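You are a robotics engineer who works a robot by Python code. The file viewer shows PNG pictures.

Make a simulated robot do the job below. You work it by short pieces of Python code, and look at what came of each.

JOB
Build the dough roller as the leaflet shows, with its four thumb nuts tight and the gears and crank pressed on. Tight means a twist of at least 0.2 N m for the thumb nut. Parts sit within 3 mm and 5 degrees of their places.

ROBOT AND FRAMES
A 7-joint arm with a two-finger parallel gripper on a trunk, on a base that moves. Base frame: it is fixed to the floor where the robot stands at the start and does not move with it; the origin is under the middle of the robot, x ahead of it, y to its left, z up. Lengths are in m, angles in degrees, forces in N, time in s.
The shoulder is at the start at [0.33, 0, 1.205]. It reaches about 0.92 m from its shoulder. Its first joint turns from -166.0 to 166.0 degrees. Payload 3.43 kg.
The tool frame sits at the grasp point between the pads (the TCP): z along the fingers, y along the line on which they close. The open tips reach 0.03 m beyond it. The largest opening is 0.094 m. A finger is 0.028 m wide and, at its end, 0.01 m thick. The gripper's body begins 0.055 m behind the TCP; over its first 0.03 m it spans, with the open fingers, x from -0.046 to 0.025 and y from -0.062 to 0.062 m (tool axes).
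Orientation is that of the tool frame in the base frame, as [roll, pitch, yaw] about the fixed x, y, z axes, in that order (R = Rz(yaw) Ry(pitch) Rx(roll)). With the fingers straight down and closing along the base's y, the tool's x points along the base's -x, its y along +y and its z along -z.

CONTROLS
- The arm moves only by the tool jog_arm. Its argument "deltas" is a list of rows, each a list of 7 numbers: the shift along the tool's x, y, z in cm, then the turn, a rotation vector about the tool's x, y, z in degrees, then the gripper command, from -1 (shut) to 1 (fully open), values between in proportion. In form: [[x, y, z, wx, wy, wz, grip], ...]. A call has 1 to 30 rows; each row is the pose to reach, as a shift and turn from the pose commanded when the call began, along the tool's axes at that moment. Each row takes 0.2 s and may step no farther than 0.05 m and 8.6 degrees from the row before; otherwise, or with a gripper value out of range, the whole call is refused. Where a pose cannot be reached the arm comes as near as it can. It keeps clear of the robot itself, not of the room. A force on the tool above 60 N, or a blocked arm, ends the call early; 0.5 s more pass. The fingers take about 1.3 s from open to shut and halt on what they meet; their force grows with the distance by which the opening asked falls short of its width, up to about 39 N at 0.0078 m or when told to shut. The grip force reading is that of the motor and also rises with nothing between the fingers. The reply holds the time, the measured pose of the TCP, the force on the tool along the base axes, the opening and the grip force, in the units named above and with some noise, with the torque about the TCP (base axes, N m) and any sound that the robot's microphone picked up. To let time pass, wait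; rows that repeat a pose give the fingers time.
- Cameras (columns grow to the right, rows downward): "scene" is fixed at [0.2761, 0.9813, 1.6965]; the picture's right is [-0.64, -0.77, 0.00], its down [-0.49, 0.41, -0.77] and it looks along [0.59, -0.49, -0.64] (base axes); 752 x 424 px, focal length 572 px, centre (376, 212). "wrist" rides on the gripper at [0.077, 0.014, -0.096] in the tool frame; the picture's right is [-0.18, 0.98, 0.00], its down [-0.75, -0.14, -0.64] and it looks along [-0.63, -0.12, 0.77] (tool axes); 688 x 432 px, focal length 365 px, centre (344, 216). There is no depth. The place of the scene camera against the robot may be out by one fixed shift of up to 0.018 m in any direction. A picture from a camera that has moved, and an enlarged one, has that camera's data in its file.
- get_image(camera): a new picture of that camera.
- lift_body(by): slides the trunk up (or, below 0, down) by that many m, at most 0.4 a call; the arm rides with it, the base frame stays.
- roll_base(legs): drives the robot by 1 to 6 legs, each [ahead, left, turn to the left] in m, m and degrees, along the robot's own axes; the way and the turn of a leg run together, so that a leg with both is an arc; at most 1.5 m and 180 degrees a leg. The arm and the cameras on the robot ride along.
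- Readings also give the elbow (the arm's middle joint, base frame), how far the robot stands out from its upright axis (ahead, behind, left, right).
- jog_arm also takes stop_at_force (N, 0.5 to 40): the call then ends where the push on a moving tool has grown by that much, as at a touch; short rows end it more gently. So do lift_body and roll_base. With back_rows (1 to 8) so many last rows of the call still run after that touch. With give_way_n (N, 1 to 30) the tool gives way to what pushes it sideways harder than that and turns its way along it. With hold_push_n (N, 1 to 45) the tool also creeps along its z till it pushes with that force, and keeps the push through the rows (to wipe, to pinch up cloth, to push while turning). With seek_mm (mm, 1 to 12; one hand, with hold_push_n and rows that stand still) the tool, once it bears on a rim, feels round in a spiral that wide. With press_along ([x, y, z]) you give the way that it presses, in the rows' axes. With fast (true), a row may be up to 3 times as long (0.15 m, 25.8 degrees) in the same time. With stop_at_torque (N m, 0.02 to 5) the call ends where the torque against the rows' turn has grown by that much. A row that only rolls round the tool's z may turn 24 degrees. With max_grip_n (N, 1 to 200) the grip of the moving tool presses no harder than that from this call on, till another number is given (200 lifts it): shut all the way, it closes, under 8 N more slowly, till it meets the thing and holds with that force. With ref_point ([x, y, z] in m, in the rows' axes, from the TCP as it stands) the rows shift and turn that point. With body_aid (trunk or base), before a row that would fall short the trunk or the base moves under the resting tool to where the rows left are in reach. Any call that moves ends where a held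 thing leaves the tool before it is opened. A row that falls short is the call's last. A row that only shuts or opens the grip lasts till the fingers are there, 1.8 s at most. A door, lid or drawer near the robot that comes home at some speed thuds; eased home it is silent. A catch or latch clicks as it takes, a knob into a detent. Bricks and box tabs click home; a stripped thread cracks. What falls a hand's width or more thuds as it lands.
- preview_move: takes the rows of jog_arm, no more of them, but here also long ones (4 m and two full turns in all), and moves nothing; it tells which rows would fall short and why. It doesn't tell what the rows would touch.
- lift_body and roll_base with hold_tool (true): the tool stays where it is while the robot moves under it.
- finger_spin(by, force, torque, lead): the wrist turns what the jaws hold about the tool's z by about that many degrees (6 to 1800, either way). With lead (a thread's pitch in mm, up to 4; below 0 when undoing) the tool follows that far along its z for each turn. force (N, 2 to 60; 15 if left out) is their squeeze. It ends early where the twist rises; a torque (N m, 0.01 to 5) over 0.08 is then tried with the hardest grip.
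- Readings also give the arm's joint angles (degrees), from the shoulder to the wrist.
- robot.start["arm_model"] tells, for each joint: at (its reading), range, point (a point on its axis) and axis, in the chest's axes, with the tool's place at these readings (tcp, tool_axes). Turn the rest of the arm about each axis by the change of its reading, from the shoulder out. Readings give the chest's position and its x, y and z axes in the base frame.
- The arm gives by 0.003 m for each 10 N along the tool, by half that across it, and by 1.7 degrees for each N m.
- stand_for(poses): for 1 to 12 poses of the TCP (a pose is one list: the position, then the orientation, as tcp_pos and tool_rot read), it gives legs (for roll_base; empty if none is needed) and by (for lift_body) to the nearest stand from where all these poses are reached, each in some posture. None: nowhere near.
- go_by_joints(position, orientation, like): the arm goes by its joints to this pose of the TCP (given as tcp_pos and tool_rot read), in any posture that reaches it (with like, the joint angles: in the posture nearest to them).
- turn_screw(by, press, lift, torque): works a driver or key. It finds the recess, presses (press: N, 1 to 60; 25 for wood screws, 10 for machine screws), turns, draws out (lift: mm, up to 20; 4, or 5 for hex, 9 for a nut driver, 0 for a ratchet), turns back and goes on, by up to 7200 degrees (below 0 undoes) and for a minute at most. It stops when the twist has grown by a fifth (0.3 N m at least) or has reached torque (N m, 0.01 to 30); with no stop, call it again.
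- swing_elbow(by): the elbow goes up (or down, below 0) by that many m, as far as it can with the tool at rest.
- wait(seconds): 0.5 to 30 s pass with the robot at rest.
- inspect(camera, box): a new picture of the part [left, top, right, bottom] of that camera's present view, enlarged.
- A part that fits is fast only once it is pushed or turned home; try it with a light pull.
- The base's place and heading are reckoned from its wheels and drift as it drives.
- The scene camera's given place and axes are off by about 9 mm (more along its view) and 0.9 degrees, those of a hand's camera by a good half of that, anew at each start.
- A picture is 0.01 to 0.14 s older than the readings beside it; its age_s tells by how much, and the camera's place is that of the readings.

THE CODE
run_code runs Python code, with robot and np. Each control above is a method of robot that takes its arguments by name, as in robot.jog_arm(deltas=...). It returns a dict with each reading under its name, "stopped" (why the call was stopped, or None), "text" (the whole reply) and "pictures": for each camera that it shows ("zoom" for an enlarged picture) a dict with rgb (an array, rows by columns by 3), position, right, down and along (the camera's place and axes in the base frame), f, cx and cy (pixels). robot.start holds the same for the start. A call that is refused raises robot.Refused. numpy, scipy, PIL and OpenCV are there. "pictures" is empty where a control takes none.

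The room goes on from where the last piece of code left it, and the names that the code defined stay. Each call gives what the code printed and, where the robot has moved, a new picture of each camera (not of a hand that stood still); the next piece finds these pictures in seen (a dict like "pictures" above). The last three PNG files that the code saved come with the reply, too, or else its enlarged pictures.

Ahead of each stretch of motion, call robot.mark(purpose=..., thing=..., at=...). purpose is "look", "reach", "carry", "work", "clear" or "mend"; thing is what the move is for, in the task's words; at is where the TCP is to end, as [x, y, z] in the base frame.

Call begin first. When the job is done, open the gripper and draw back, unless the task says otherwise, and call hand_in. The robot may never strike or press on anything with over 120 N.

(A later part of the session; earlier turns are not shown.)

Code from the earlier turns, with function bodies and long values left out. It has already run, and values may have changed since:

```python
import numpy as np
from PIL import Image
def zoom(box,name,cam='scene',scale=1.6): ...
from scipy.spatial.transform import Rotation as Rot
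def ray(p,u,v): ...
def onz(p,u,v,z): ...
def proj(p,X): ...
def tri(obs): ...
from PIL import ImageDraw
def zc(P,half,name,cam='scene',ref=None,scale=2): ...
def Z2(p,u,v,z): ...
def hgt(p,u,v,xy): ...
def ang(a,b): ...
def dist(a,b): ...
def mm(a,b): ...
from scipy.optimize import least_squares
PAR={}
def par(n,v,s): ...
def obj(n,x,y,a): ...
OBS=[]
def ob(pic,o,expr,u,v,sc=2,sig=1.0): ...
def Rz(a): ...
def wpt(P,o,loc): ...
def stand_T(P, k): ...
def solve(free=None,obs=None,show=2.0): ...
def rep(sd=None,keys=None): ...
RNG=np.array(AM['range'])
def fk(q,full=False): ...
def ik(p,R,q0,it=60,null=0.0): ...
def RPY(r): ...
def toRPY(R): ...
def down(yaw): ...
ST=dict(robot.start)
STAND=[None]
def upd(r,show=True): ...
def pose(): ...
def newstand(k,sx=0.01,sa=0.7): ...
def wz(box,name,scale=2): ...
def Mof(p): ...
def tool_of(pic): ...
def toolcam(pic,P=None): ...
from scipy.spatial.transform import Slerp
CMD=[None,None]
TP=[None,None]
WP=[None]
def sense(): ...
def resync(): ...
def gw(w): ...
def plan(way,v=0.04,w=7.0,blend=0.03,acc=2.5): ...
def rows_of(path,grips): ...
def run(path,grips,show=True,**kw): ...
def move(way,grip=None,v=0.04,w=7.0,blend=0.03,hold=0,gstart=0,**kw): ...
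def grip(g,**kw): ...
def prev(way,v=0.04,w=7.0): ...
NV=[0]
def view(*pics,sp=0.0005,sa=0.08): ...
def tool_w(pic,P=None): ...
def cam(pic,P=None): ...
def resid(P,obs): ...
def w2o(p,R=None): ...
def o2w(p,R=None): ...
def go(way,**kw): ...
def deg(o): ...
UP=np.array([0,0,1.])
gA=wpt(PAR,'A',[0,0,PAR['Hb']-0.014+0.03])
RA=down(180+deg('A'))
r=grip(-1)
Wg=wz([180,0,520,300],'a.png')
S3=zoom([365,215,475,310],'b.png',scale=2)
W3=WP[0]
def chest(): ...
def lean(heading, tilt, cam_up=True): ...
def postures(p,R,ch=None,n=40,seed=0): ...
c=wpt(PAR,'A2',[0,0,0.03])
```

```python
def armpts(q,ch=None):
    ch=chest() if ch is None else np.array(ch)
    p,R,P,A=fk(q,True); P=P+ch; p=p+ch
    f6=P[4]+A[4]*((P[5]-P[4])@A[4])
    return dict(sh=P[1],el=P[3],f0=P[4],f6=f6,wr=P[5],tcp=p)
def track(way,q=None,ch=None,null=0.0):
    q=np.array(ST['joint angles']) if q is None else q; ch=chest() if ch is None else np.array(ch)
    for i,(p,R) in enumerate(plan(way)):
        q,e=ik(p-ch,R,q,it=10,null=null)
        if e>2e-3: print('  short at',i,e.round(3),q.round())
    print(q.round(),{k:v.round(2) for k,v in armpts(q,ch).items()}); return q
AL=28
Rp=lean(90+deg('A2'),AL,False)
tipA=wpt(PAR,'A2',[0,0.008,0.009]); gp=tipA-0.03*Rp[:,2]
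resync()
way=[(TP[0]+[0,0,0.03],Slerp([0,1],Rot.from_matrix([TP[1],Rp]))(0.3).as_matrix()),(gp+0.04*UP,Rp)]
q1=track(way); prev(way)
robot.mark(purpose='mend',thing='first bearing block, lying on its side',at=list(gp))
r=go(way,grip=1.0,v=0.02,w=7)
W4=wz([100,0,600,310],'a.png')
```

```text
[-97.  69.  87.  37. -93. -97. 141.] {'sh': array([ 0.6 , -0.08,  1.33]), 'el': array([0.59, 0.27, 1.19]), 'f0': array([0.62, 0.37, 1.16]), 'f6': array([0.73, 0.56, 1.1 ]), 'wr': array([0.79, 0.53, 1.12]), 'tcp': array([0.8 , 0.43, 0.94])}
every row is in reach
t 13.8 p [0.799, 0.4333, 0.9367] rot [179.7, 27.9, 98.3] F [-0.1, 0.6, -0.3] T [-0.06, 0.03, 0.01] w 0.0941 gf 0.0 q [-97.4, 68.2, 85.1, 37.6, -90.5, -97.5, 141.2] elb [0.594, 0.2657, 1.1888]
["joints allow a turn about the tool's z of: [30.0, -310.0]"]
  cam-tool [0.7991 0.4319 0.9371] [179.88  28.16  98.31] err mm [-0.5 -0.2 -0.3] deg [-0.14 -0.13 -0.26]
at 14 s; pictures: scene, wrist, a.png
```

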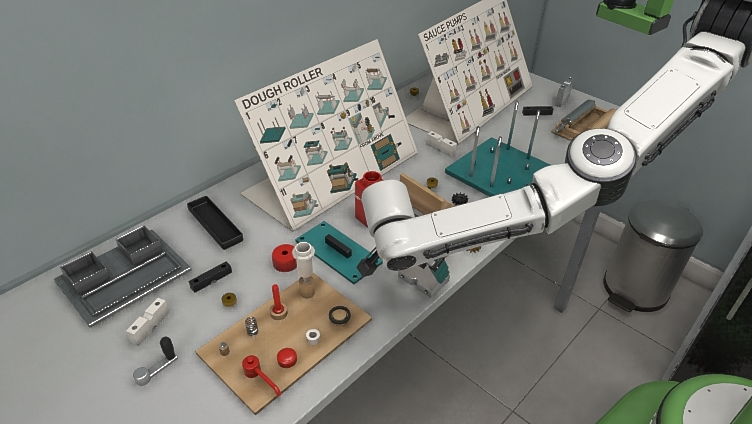

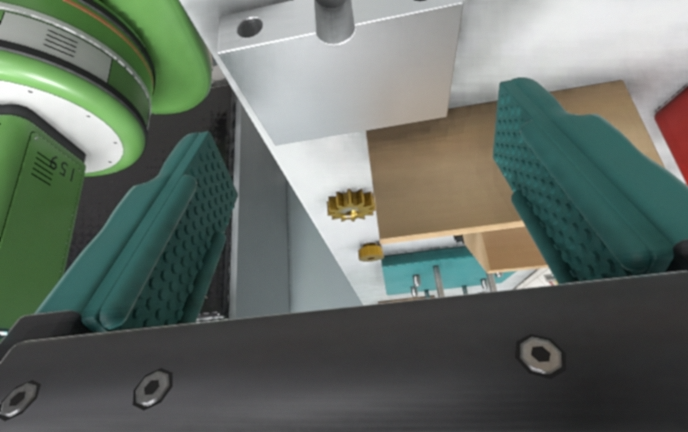

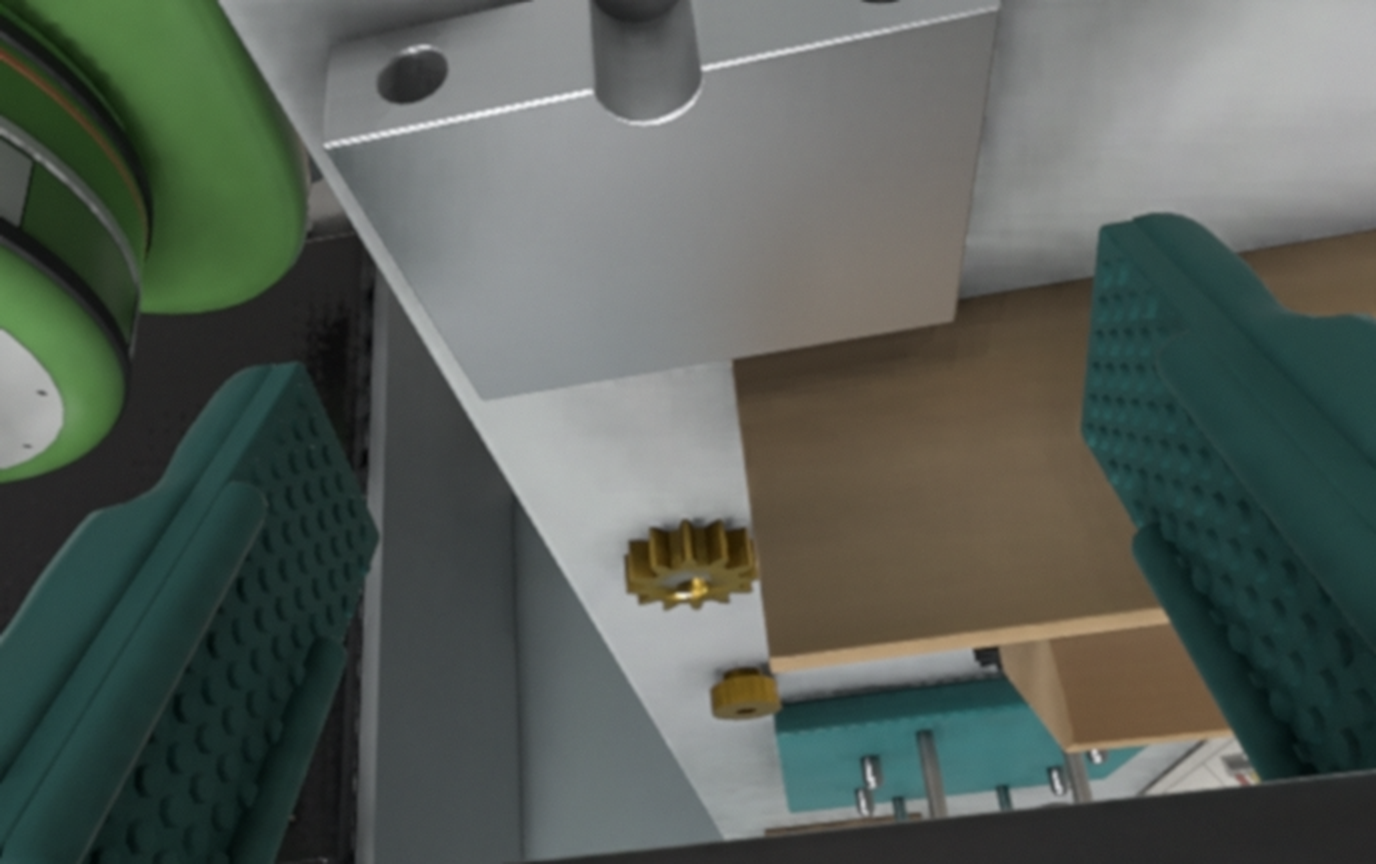

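```python
view(W4)
n0=len(OBS)
for e,q in [('-L/2,Hb/2,T',(324,146)),('L/2,Hb/2,T',(998,8)),('-L/2,-Hb/2,T',(484,400)),('L/2,-Hb/2,T',(955,322)),('-L/2,Hb/2,0',(330,47)),('-rx,Hb/2,T/2',(412,74))]: ob(W4,'A2',e,*q)
ob(W4,'ramp2','0,RL/2,RH',770,658)
ob(W4,'base','-rx,ry,zb',924,735)
print(resid(PAR,OBS[n0:]).round(1))
sd=solve(); rep(keys=['A2','ZT','w_','s_','f','base','L','T','H','r','v'])
```

```text
[[ 0.8 -1.8]
 [ 7.3 -3.1]
 [ 0.6  0.1]
 [ 2.9 -1. ]
 [ 1.  -2.7]
 [ 1.9 -0.8]
 [ 3.8  0.2]
 [ 2.7 -1.2]]
rms 0.45 []
{'s_rx': np.float64(-0.68), 's_tx': -0.4, 'w_rx': np.float64(-0.03), 'w_tx': -3.5, 's_ry': np.float64(0.22), 's_ty': 7.3, 'w_ry': np.float64(0.01), 'w_ty': 4.5, 's_rz': np.float64(-0.89), 's_tz': -14.3, 'w_rz': np.float64(-0.42), 'w_tz': 18.7, 'ZT': 862.2, 'rx': 29.9, 'ry': 79.7, 'L': 82.8, 'T': 17.5, 'Hb': 59.0, 'Hs': 32.9, 'Hc': 19.1, 'Lt': 176.6, 'Tt': 7.5, 'Hn': 17.0, 'Hg': 12.0, 'base_x': 946.1, 'base_y': 20.0, 'base_a': np.float64(7.04), 'ramp1_x': 964.3, 'ramp1_y': 274.0, 'ramp1_a': np.float64(92.06), 'ramp2_x': 877.7, 'ramp2_y': 372.4, 'ramp2_a': np.float64(97.96), 'fx': 13.6, 'fy': 48.0, 'fz': 29.9, 'v1_tx': 0.4, 'v1_rx': -0.1, 'v1_ty': -0.2, 'v1_ry': -1.5, 'v1_tz': 0.2, 'v1_rz': -0.3, 'v2_tx': -0.4, 'v2_rx': 0.0, 'v2_ty': 0.0, 'v2_ry': 0.9, 'v2_tz': 0.0, 'v2_rz': -0.1, 'A2_x': 802.3, 'A2_y': 410.1, 'A2_a': np.float64(8.7), 'v3_tx': -0.3, 'v3_rx': 0.3, 'v3_ty': -0.1, 'v3_ry': 0.5, 'v3_tz': -0.8, 'v3_rz': -0.4, 'v4_tx': 0.3, 'v4_rx': 0.0, 'v4_ty': 0.3, 'v4_ry': 0.3, 'v4_tz': 0.6, 'v4_rz': 0.3}
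at 14 s; pictures: none, as the robot has not moved
```

```python
tipA=wpt(PAR,'A2',[0,0.008,0.0095]); Rp=lean(90+deg('A2'),AL,False); gp=tipA-0.03*Rp[:,2]
r=go([(gp,Rp)],v=0.006,stop_at_force=4)
W5=wz([100,0,600,310],'a.png')
```

```text
t 16.0 p [0.7984, 0.4343, 0.8971] rot [-179.8, 27.7, 99.0] F [0.7, 0.5, -0.6] T [0.02, 0.04, -0.01] w 0.0941 gf 0.0 q [-94.1, 65.8, 84.6, 30.2, -88.9, -94.5, 145.1] elb [0.614, 0.2641, 1.1774]
["joints allow a turn about the tool's z of: [20.0, -310.0]"]
  cam-tool [0.7992 0.4337 0.8989] [-179.75   27.91   99.06] err mm [0.2 1.8 0.7] deg [0.05 0.23 0.24]
at 16 s; pictures: scene, wrist, a.png
```

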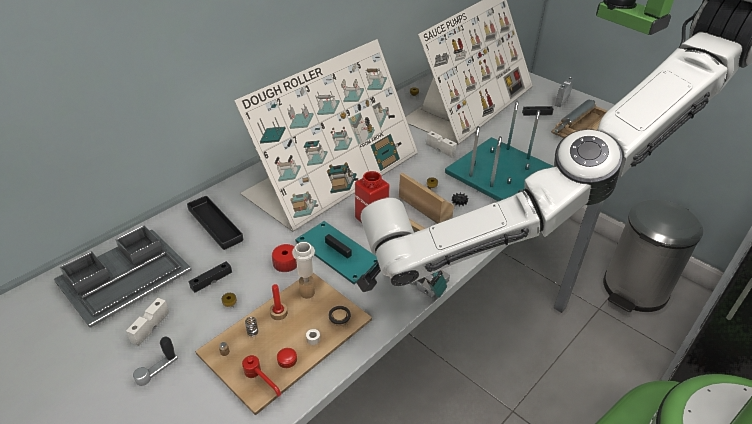

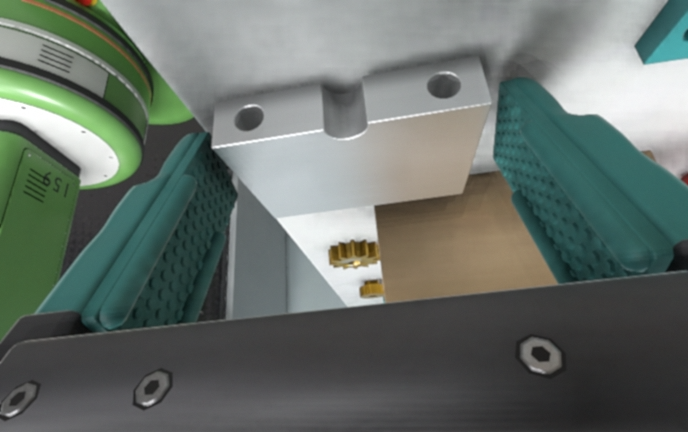

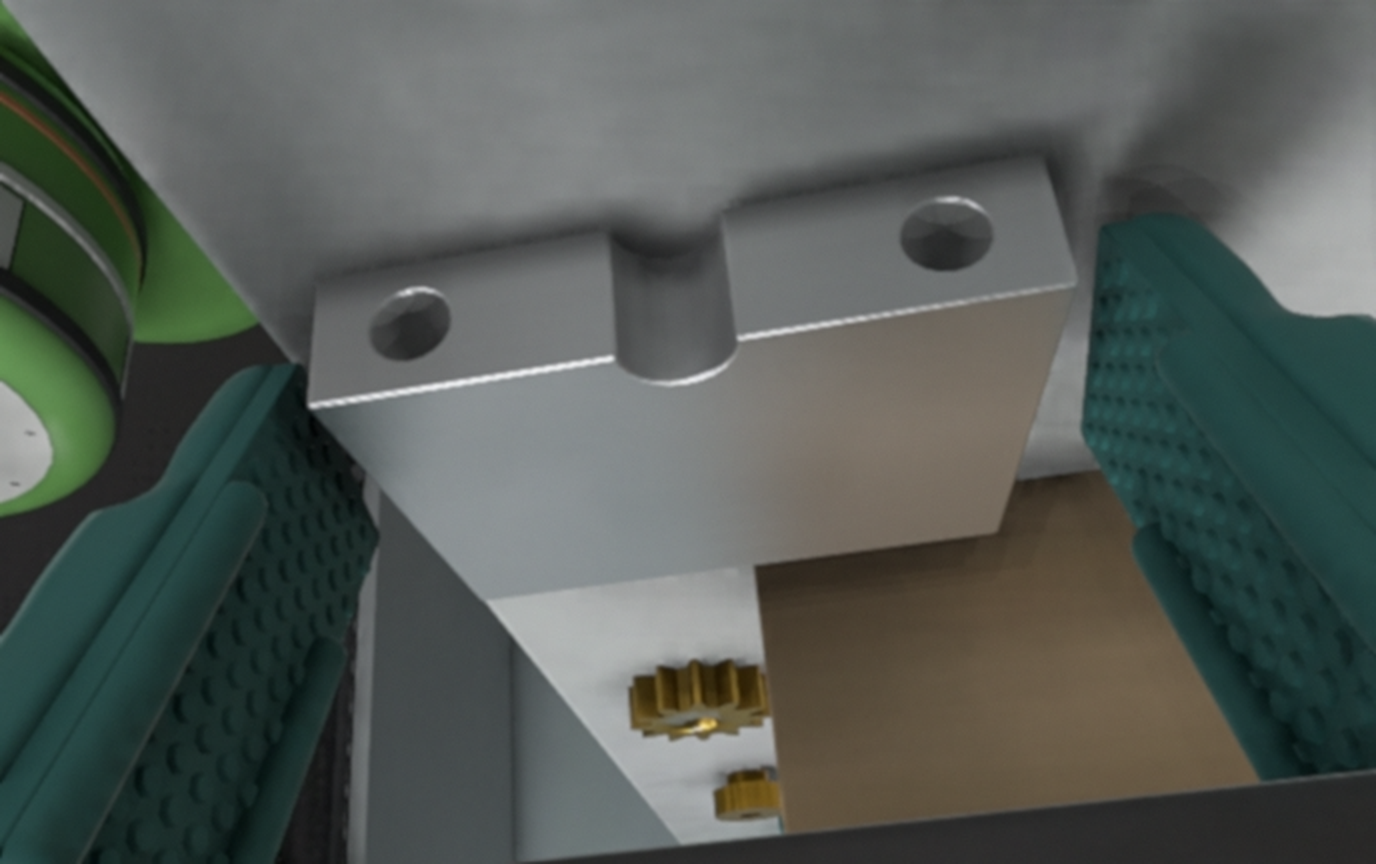

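```python
view(W5)
for e,q in [('-L/2,Hb/2,T',(308,406)),('L/2,Hb/2,T',(1077,285)),('-L/2,-Hb/2,T',(491,601)),('L/2,-Hb/2,T',(998,531)),('-rx,Hb/2,T/2',(410,323)),('rx,Hb/2,T/2',(946,233))]: ob(W5,'A2',e,*q)
sd=solve(); rep(keys=['A2','ZT','w_'])
r=grip(-1)
W6=wz([100,0,600,310],'a.png')
```

```text
rms 0.49 [('A2', '-L/2,-Hb/2,T', array([-3. , -0.5]))]
{'w_rx': np.float64(-0.01), 'w_tx': -3.4, 'w_ry': np.float64(-0.01), 'w_ty': 4.4, 'w_rz': np.float64(-0.45), 'w_tz': 18.9, 'ZT': 861.7, 'A2_x': 802.4, 'A2_y': 410.0, 'A2_a': np.float64(8.84)}
t 17.2 p [0.7983, 0.434, 0.8967] rot [-179.8, 27.6, 98.9] F [-0.4, -0.5, -1.5] T [0.01, -0.01, -0.01] w 0.0835 gf 39.1 q [-94.2, 65.7, 84.6, 30.4, -88.8, -94.5, 145.0] elb [0.6128, 0.2605, 1.1776]
['mean force: [0.08, -0.02, -0.1]', "joints allow a turn about the tool's z of: [20.0, -310.0]"]
  cam-tool [0.7991 0.4335 0.8985] [-179.74   27.84   99.02] err mm [0.1 1.5 0.4] deg [0.12 0.25 0.2 ]
at 17 s; pictures: scene, wrist, a.png
```

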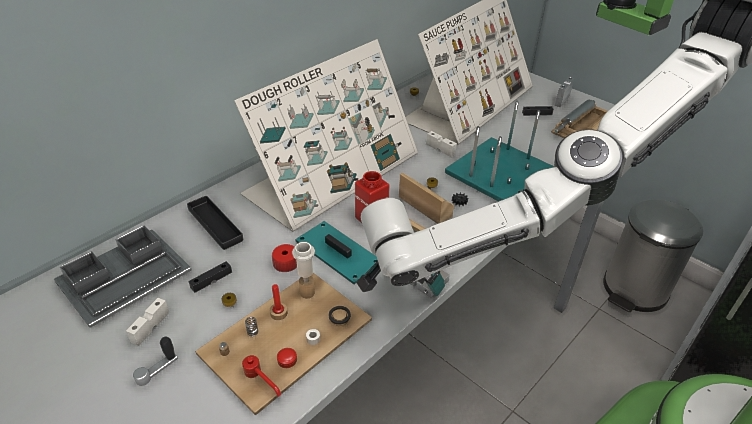

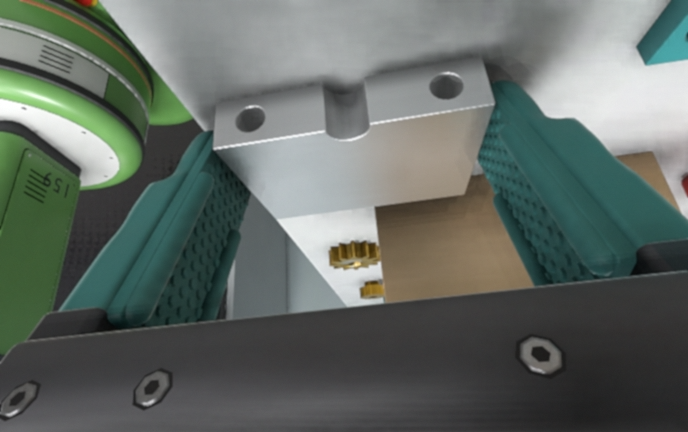

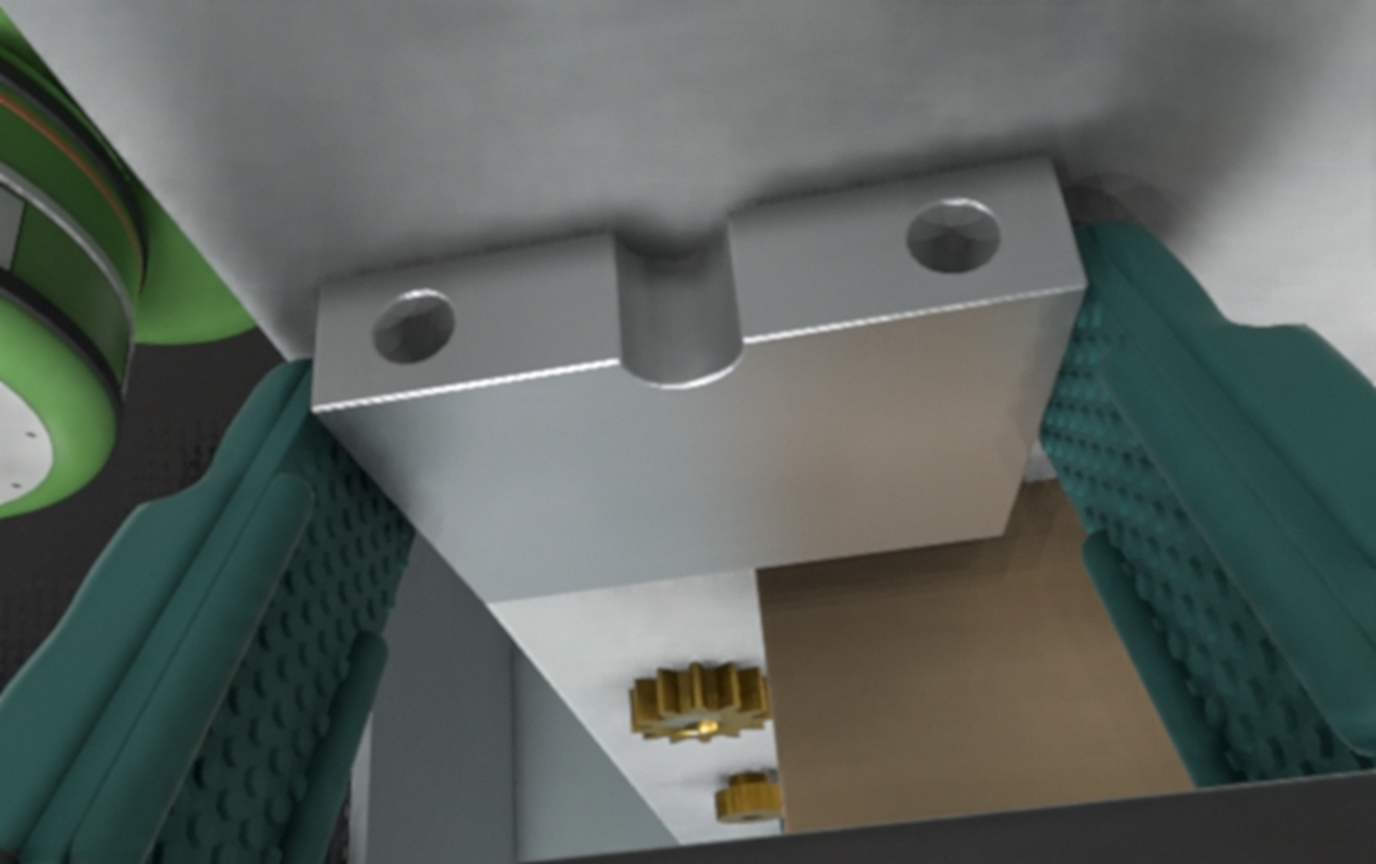

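```python
def T4(p,R): T=np.eye(4);T[:3,:3]=R;T[:3,3]=p;return T
def objT(o): return T4(wpt(PAR,o,[0,0,0]),Rz(PAR[o+'_a']))
def toolT(): return T4(*o2w(TP[0],TP[1]))
def fit_held(pts,T0,sp=0.003,sa=2.0,show=True):
    # pts: (pic, local xyz, u2, v2); T0: guess of part pose in tool frame
    def mk(x): return T4(T0[:3,3]+x[:3],Rot.from_rotvec(x[3:]).as_matrix()@T0[:3,:3])
    def f(x):
        T=mk(x); return np.concatenate([(proj(toolcam(p),T[:3,:3]@np.array(l)+T[:3,3])-np.array([u,v])/2)/0.7 for p,l,u,v in pts]+[x[:3]/sp,x[3:]/np.radians(sa)])
    s=least_squares(f,np.zeros(6),x_scale=0.01)
    if show: print('held: shift mm',(s.x[:3]*1000).round(1),'deg',np.degrees(s.x[3:]).round(2),'res',(s.fun[:-6]*0.7).round(1))
    return mk(s.x)
P_=PAR; L,T,Hb,rx,ry=[PAR[k] for k in('L','T','Hb','rx','ry')]
# upright block frame: origin bottom centre; x = -A2 x, z = A2 y, y = A2 z
Tb=objT('A2')@T4([0,-Hb/2,T/2],np.array([[-1,0,0],[0,0,1],[0,1,0.]]).T)
H0=np.linalg.inv(toolT())@Tb
HB=fit_held([(W6,[L/2,T/2,Hb],312,410),(W6,[-L/2,T/2,Hb],1087,286),(W6,[L/2,T/2,0],493,603),(W6,[-L/2,T/2,0],1004,534),(W6,[rx,0,Hb],414,327),(W6,[-rx,0,Hb],953,235)],H0)
def place(o,loc,yaw,H):
    T=objT(o)@T4(loc,Rz(np.radians(yaw)))@np.linalg.inv(H); return T[:3,3].copy(),T[:3,:3].copy()
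ZTOP=PAR['zb']+PAR['hr']
ph,Rh_=place('base',[0,ry,ZTOP+0.03],0,HB); print(ph,Rh_[:,2],Rh_[:,0])
def spin(R,a): return R@Rot.from_euler('z',a,degrees=True).as_matrix()
hd=deg('base')+90
way=[(TP[0]+[0,-0.005,0.11],TP[1]),(np.array([0.83,0.36,1.07]),spin(lean(hd,36,False),-60)),(np.array([0.89,0.24,1.10]),spin(lean(hd,50,False),-125)),(ph,Rh_)]
q2=track(way); prev(way)
pl,Rl=place('base',[0,ry,PAR['zb']],0,HB)
q3=track(way+[(pl,Rl)]); prev(way+[(pl,Rl)])
```

```text
held: shift mm [ 0.5  0.8 -0.4] deg [-0.56  0.06 -0.27] res [ 0.4 -0.2 -0.4 -0.7 -1.3 -0.4  1.   0.   0.   0.6  0.2  0.6]
[0.933  0.1266 1.0999] [ 0.1213 -0.8754 -0.468 ] [ 0.0554 -0.4648  0.8837]
[ -99.   64.   92.   90. -127.  -90.  -88.] {'sh': array([ 0.6 , -0.08,  1.32]), 'el': array([0.58, 0.26, 1.16]), 'f0': array([0.68, 0.3 , 1.14]), 'f6': array([0.9 , 0.34, 1.14]), 'wr': array([0.91, 0.31, 1.2 ]), 'tcp': array([0.93, 0.13, 1.1 ])}
every row is in reach
[ -98.   54.  101.   73. -118.  -88.  -69.] {'sh': array([ 0.6 , -0.08,  1.32]), 'el': array([0.6 , 0.22, 1.1 ]), 'f0': array([0.68, 0.27, 1.05]), 'f6': array([0.88, 0.33, 0.98]), 'wr': array([0.91, 0.31, 1.03]), 'tcp': array([0.93, 0.13, 0.93])}
every row is in reach
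at 17 s; pictures: scene, wrist
```

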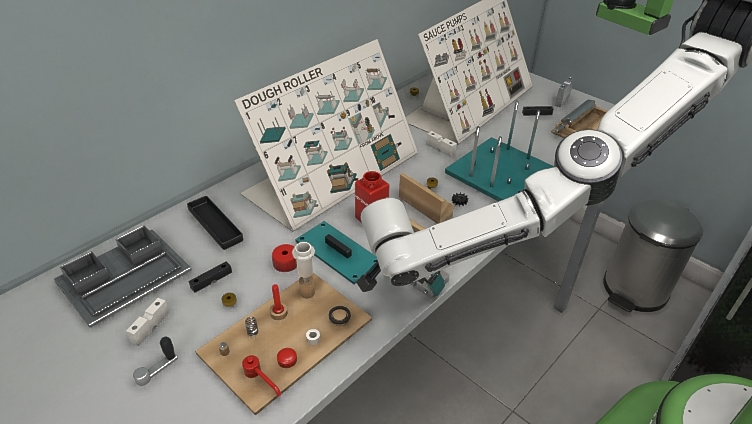

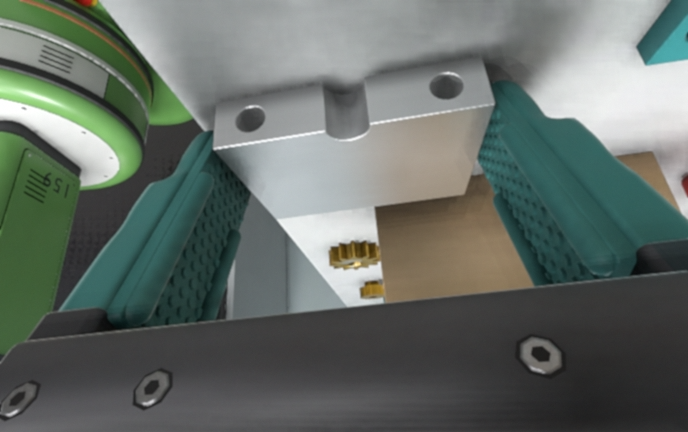

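```python
robot.mark(purpose='carry',thing='first bearing block',at=list(pl))
r=go(way,v=0.03,w=7.5,hold=1)
W7=wz([100,0,600,310],'a.png'); S7=zoom([440,95,560,205],'b.png',scale=2)
```

```text
t 23.7 p [0.9299, 0.1255, 1.099] rot [-178.4, -62.2, -83.7] F [-0.5, 0.6, -2.0] T [0.07, 0.03, 0.01] w 0.0835 gf 38.9 q [-100.2, 72.6, 101.2, 92.2, -134.8, -82.3, -81.9] elb [0.5744, 0.2721, 1.2082]
["joints allow a turn about the tool's z of: [270.0, -100.0]"]
t 23.9 p [0.9299, 0.1254, 1.099] rot [-178.3, -62.1, -83.8] F [0.0, 0.0, -2.1] T [0.04, 0.03, 0.03] w 0.0835 gf 38.1 q [-100.2, 72.6, 101.1, 92.2, -134.8, -82.3, -81.9] elb [0.5744, 0.2721, 1.2082]
['mean force: [-0.39, -0.1, -2.41]', "joints allow a turn about the tool's z of: [270.0, -100.0]"]
  cam-tool [0.9302 0.1258 1.1   ] [-178.45  -61.93  -83.79] err mm [-2.8 -0.8  0.1] deg [ 0.19 -0.26 -0.07]
at 24 s; pictures: scene, wrist, a.png, b.png
```

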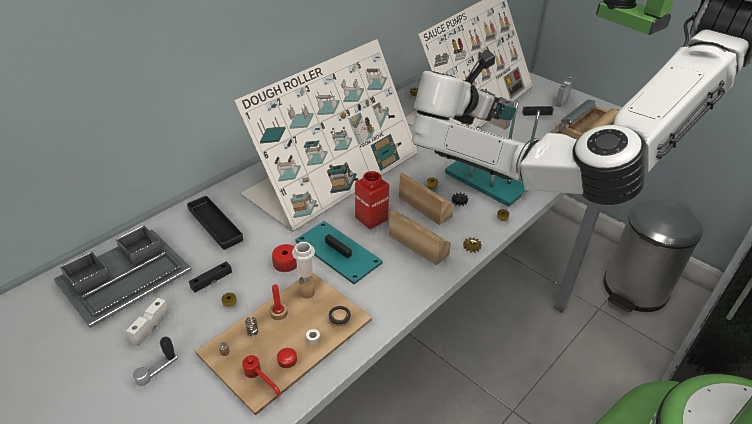

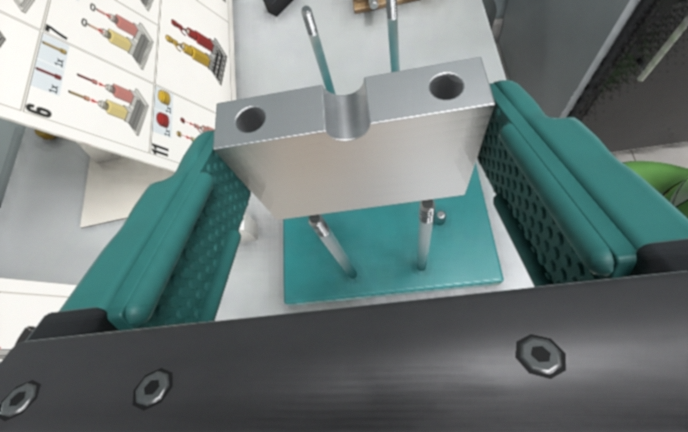

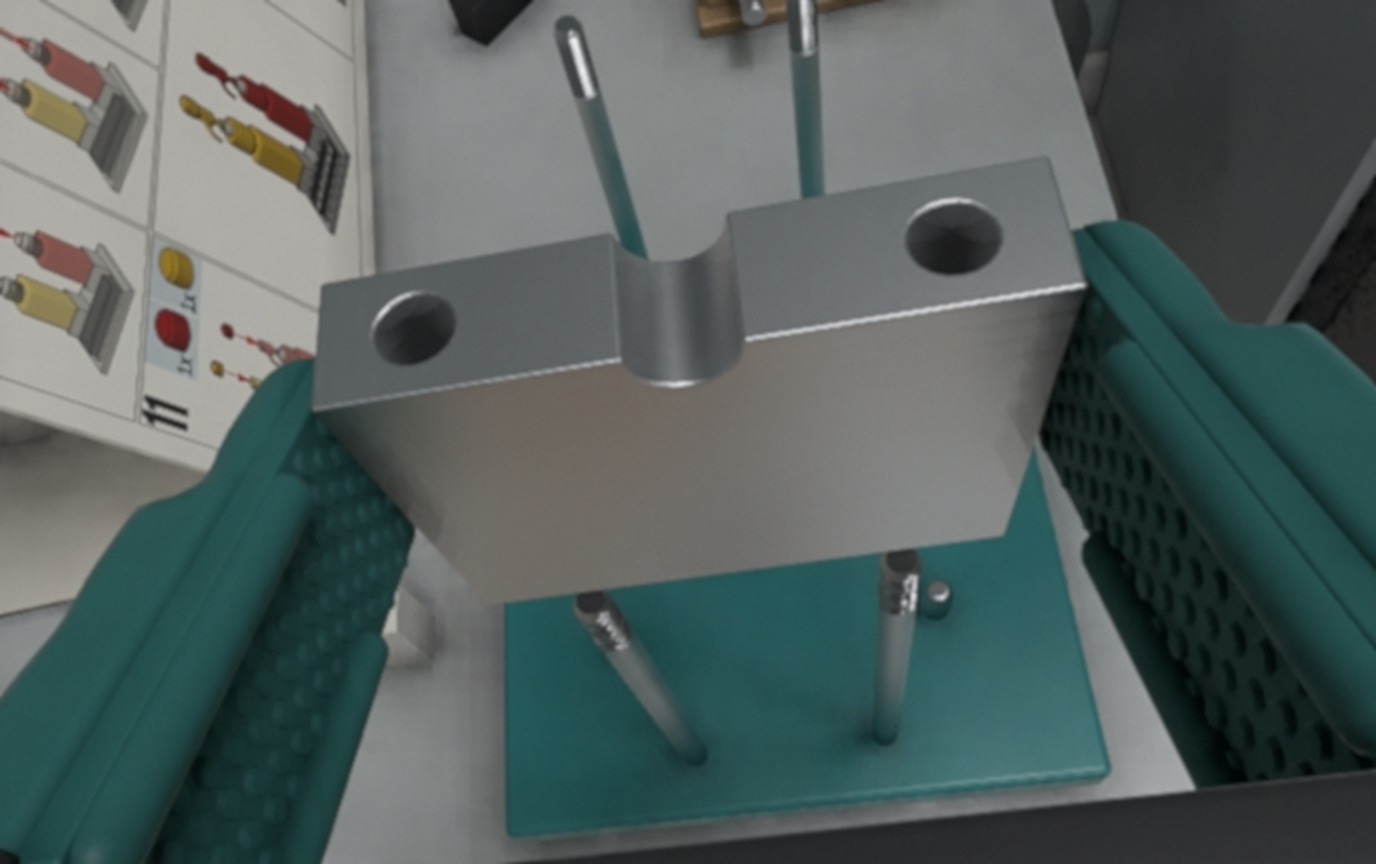

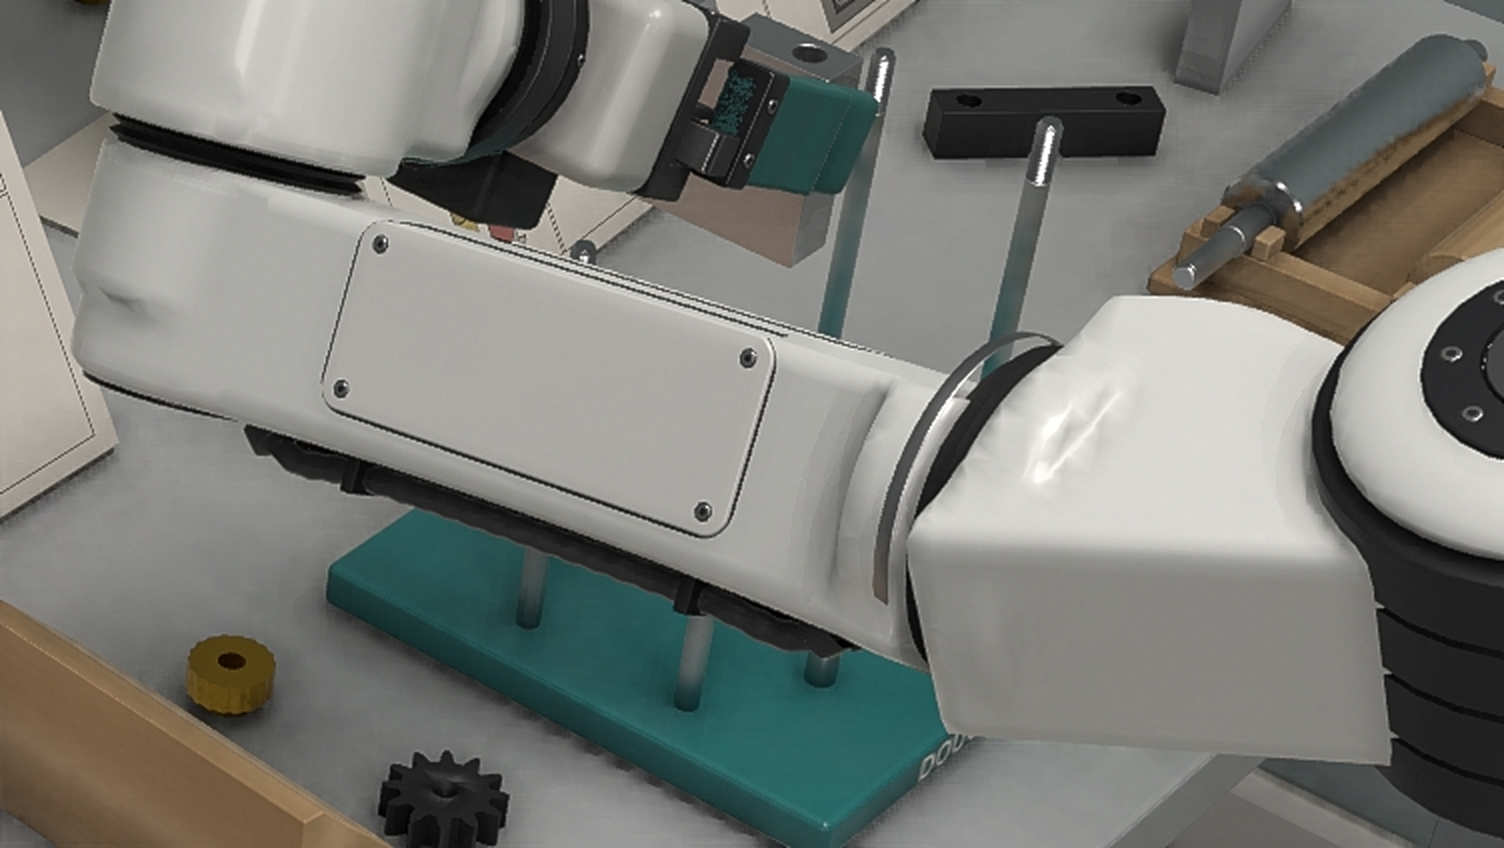

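```python
W7b=wz([275,185,465,305],'a.png'); W7c=wz([270,0,430,100],'b.png')
```

```text
at 24 s; pictures: a.png, b.png
```

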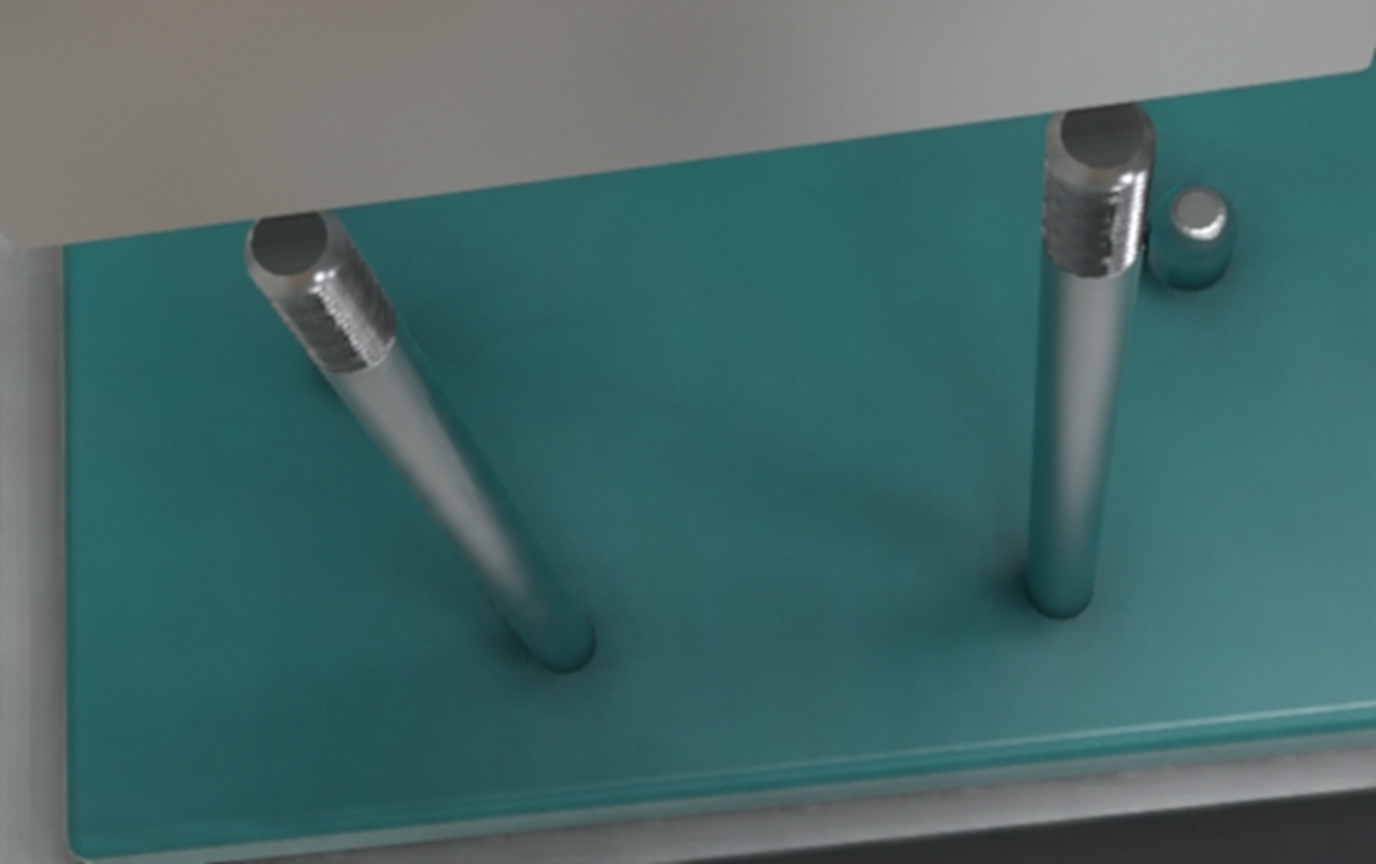

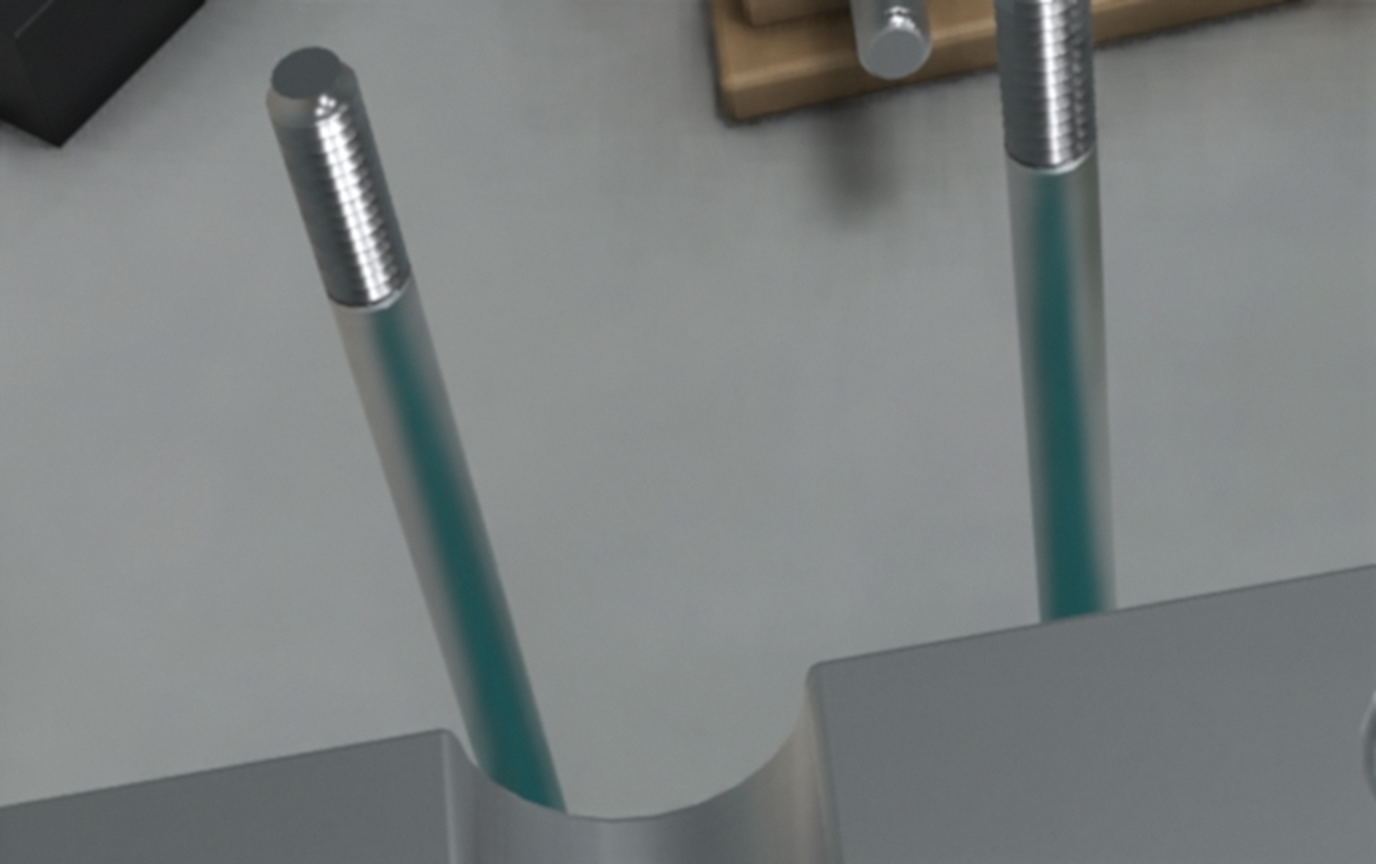

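```python
view(W7,W7b,W7c,S7); n0=len(OBS)
for e,q in [('rx,ry,zb+hr',(290,242)),('-rx,ry,zb+hr',(1102,132)),('rx,ry,zb',(564,640)),('-rx,ry,zb',(1060,586)),('-px,py,zb+hp',(1198,208))]: ob(W7b,'base',e,*q)
ob(W7c,'base','rx,-ry,zb+hr',307,73)
print(resid(PAR,OBS[n0:]).round(1))
sd=solve(); rep(keys=['ZT','w_','base','L','T','H','r','zb','hr','v%d'%NV[0]])
L,T,Hb,rx,ry=[PAR[k] for k in('L','T','Hb','rx','ry')]; ZTOP=PAR['zb']+PAR['hr']
HB=fit_held([(W7,[L/2,T/2,Hb],313,411),(W7,[-L/2,T/2,Hb],1087,287),(W7b,[L/2,T/2,0],20,251),(W7b,[-L/2,T/2,0],1370,68),(W7,[rx,0,Hb],414,327),(W7,[-rx,0,Hb],953,236),(W7,[L/2,-T/2,Hb],322,285),(W7,[-L/2,-T/2,Hb],1047,156)],HB)
def rel(pic,H,o='base'):
    T=np.linalg.inv(objT(o))@T4(*tool_w(pic))@H; print('part in',o,(T[:3,3]*1000).round(1),toRPY(T[:3,:3]).round(2)); return T
rel(W7,HB); print(ry,ZTOP)
```

```text
[[-5.1 13.3]
 [-4.3 14.6]
 [-2.1  9.9]
 [-2.4  9.7]
 [-2.4 10. ]
 [-5.1 11.5]]
rms 0.5 [('A2', '-L/2,-Hb/2,T', array([-3. , -0.6]))]
{'w_rx': np.float64(-0.04), 'w_tx': -3.4, 'w_ry': np.float64(-0.04), 'w_ty': 4.6, 'w_rz': np.float64(-0.39), 'w_tz': 18.5, 'ZT': 861.9, 'zb': 18.6, 'rx': 29.9, 'ry': 79.8, 'hr': 136.7, 'L': 82.9, 'T': 17.6, 'Hb': 59.3, 'Hs': 33.0, 'Hc': 19.2, 'Lt': 176.9, 'Tt': 7.6, 'Hn': 17.0, 'Hg': 12.0, 'base_x': 946.1, 'base_y': 18.3, 'base_a': np.float64(6.96), 'ramp1_x': 964.3, 'ramp1_y': 273.4, 'ramp1_a': np.float64(91.99), 'ramp2_x': 877.7, 'ramp2_y': 372.0, 'ramp2_a': np.float64(97.88), 'v6_tx': 0.4, 'v6_rx': 0.7, 'v6_ty': 0.4, 'v6_ry': 0.5, 'v6_tz': -0.0, 'v6_rz': -0.1}
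held: shift mm [-0.3 -0.4 -0.5] deg [ 0.56 -0.21  0.29] res [-0.2 -0.1 -0.4 -0.9  0.3 -0.2 -0.4  0.3 -0.   1.1  0.4  0.6 -0.  -0.4  0.5 -0.5]
part in base [ -1.4  81.9 185.3] [ 0.42 -0.77  0.37]
0.07984969365525038 0.15535312563136605
at 24 s; pictures: none, as the robot has not moved
```

```python
CORR=[np.eye(4)]
def usev(pic):
    CORR[0]=T4(*tool_w(pic))@np.linalg.inv(T4(*pic['tool'][:2]))
def w2o(p,R=None):
    T=np.linalg.inv(CORR[0]); q=T[:3,:3]@np.array(p)+T[:3,3]
    return q if R is None else (q,T[:3,:3]@R)
def o2w(p,R=None):
    T=CORR[0]; q=T[:3,:3]@np.array(p)+T[:3,3]
    return q if R is None else (q,T[:3,:3]@R)
def now(H,o='base'):
    T=np.linalg.inv(objT(o))@toolT()@H; print('part in',o,(T[:3,3]*1000).round(1),toRPY(T[:3,:3]).round(2)); return T
usev(W7)
r=go([place('base',[0,ry,ZTOP+0.005],0,HB)],v=0.008,hold=1); now(HB)
```

```text
t 25.4 p [0.9336, 0.1239, 1.0737] rot [-179.9, -62.6, -82.4] F [0.0, -0.5, -2.7] T [0.06, 0.02, 0.02] w 0.0835 gf 38.8 q [-99.4, 70.4, 102.6, 89.6, -133.5, -82.6, -80.3] elb [0.5825, 0.2712, 1.192]
["joints allow a turn about the tool's z of: [260.0, -110.0]"]
  cam-tool [0.9336 0.1265 1.0752] [-179.97  -62.39  -82.42] err mm [1.  2.  0.3] deg [-0.03 -0.06  0.4 ]
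part in base [  1.5  81.7 160.7] [-0.04 -0.06  0.4 ]
at 25 s; pictures: scene, wrist
```

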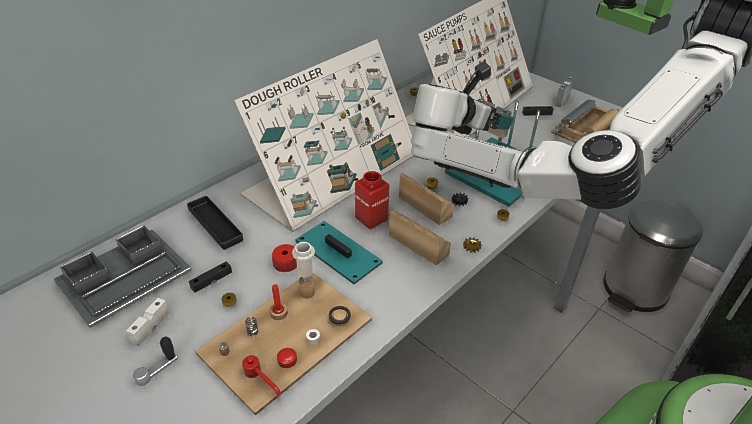

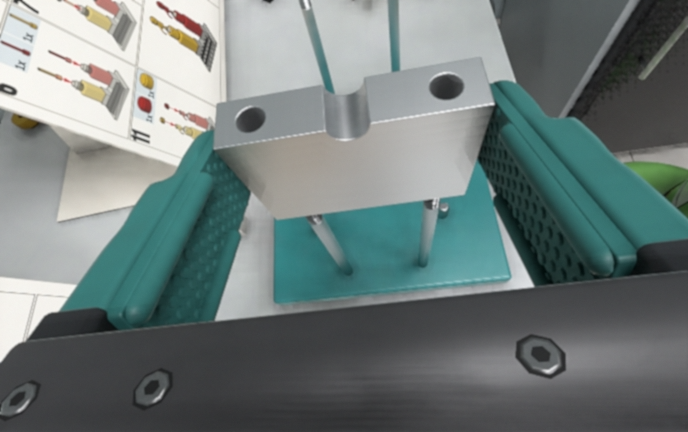

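```python
def circ(o,loc,r,ax='z',n=40):
    t=np.linspace(0,2*np.pi,n); c,s=r*np.cos(t),r*np.sin(t); z=0*t
    d={'z':np.c_[c,s,z],'y':np.c_[c,z,s],'x':np.c_[z,c,s]}[ax]
    T=objT(o) if isinstance(o,str) else o
    return (np.array(loc)+d)@T[:3,:3].T+T[:3,3]
def overlay(pic,curves,name,scale=2,c=None):
    im=Image.fromarray(pic['rgb']); im=im.resize((im.width*scale,im.height*scale),Image.LANCZOS); d=ImageDraw.Draw(im)
    c=c or cam(pic)
    for cv,col in curves:
        q=np.atleast_2d(proj(c,np.array(cv)))*scale
        if len(q)==1: d.ellipse([q[0,0]-2,q[0,1]-2,q[0,0]+2,q[0,1]+2],fill=col)
        else: d.line([tuple(x) for x in q],fill=col,width=1)
    im.save(name)
def curcam(pic):
    T=CORR[0]@T4(*tool_of(pic)); c=toolcam(pic); R=T[:3,:3]
    return dict(position=T[:3,3]+R@c['position'],right=R@c['right'],down=R@c['down'],along=R@c['along'],f=pic['f'],cx=pic['cx'],cy=pic['cy'])
def rodcurves():
    cs=[]
    for sx in(1,-1):
        for sy in(1,-1):
            cs+=[(circ('base',[sx*rx,sy*ry,PAR['zb']],.004),'yellow'),(circ('base',[sx*rx,sy*ry,ZTOP],.0028),'yellow'),(circ('base',[sx*PAR['px'],sy*PAR['py'],PAR['zb']+PAR['hp']],.003),'yellow')]
    return cs
W8=wz([275,180,475,305],'t.png'); overlay(W8,rodcurves(),'a.png',c=curcam(W8))
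```

```text
at 25 s; pictures: t.png, a.png
```

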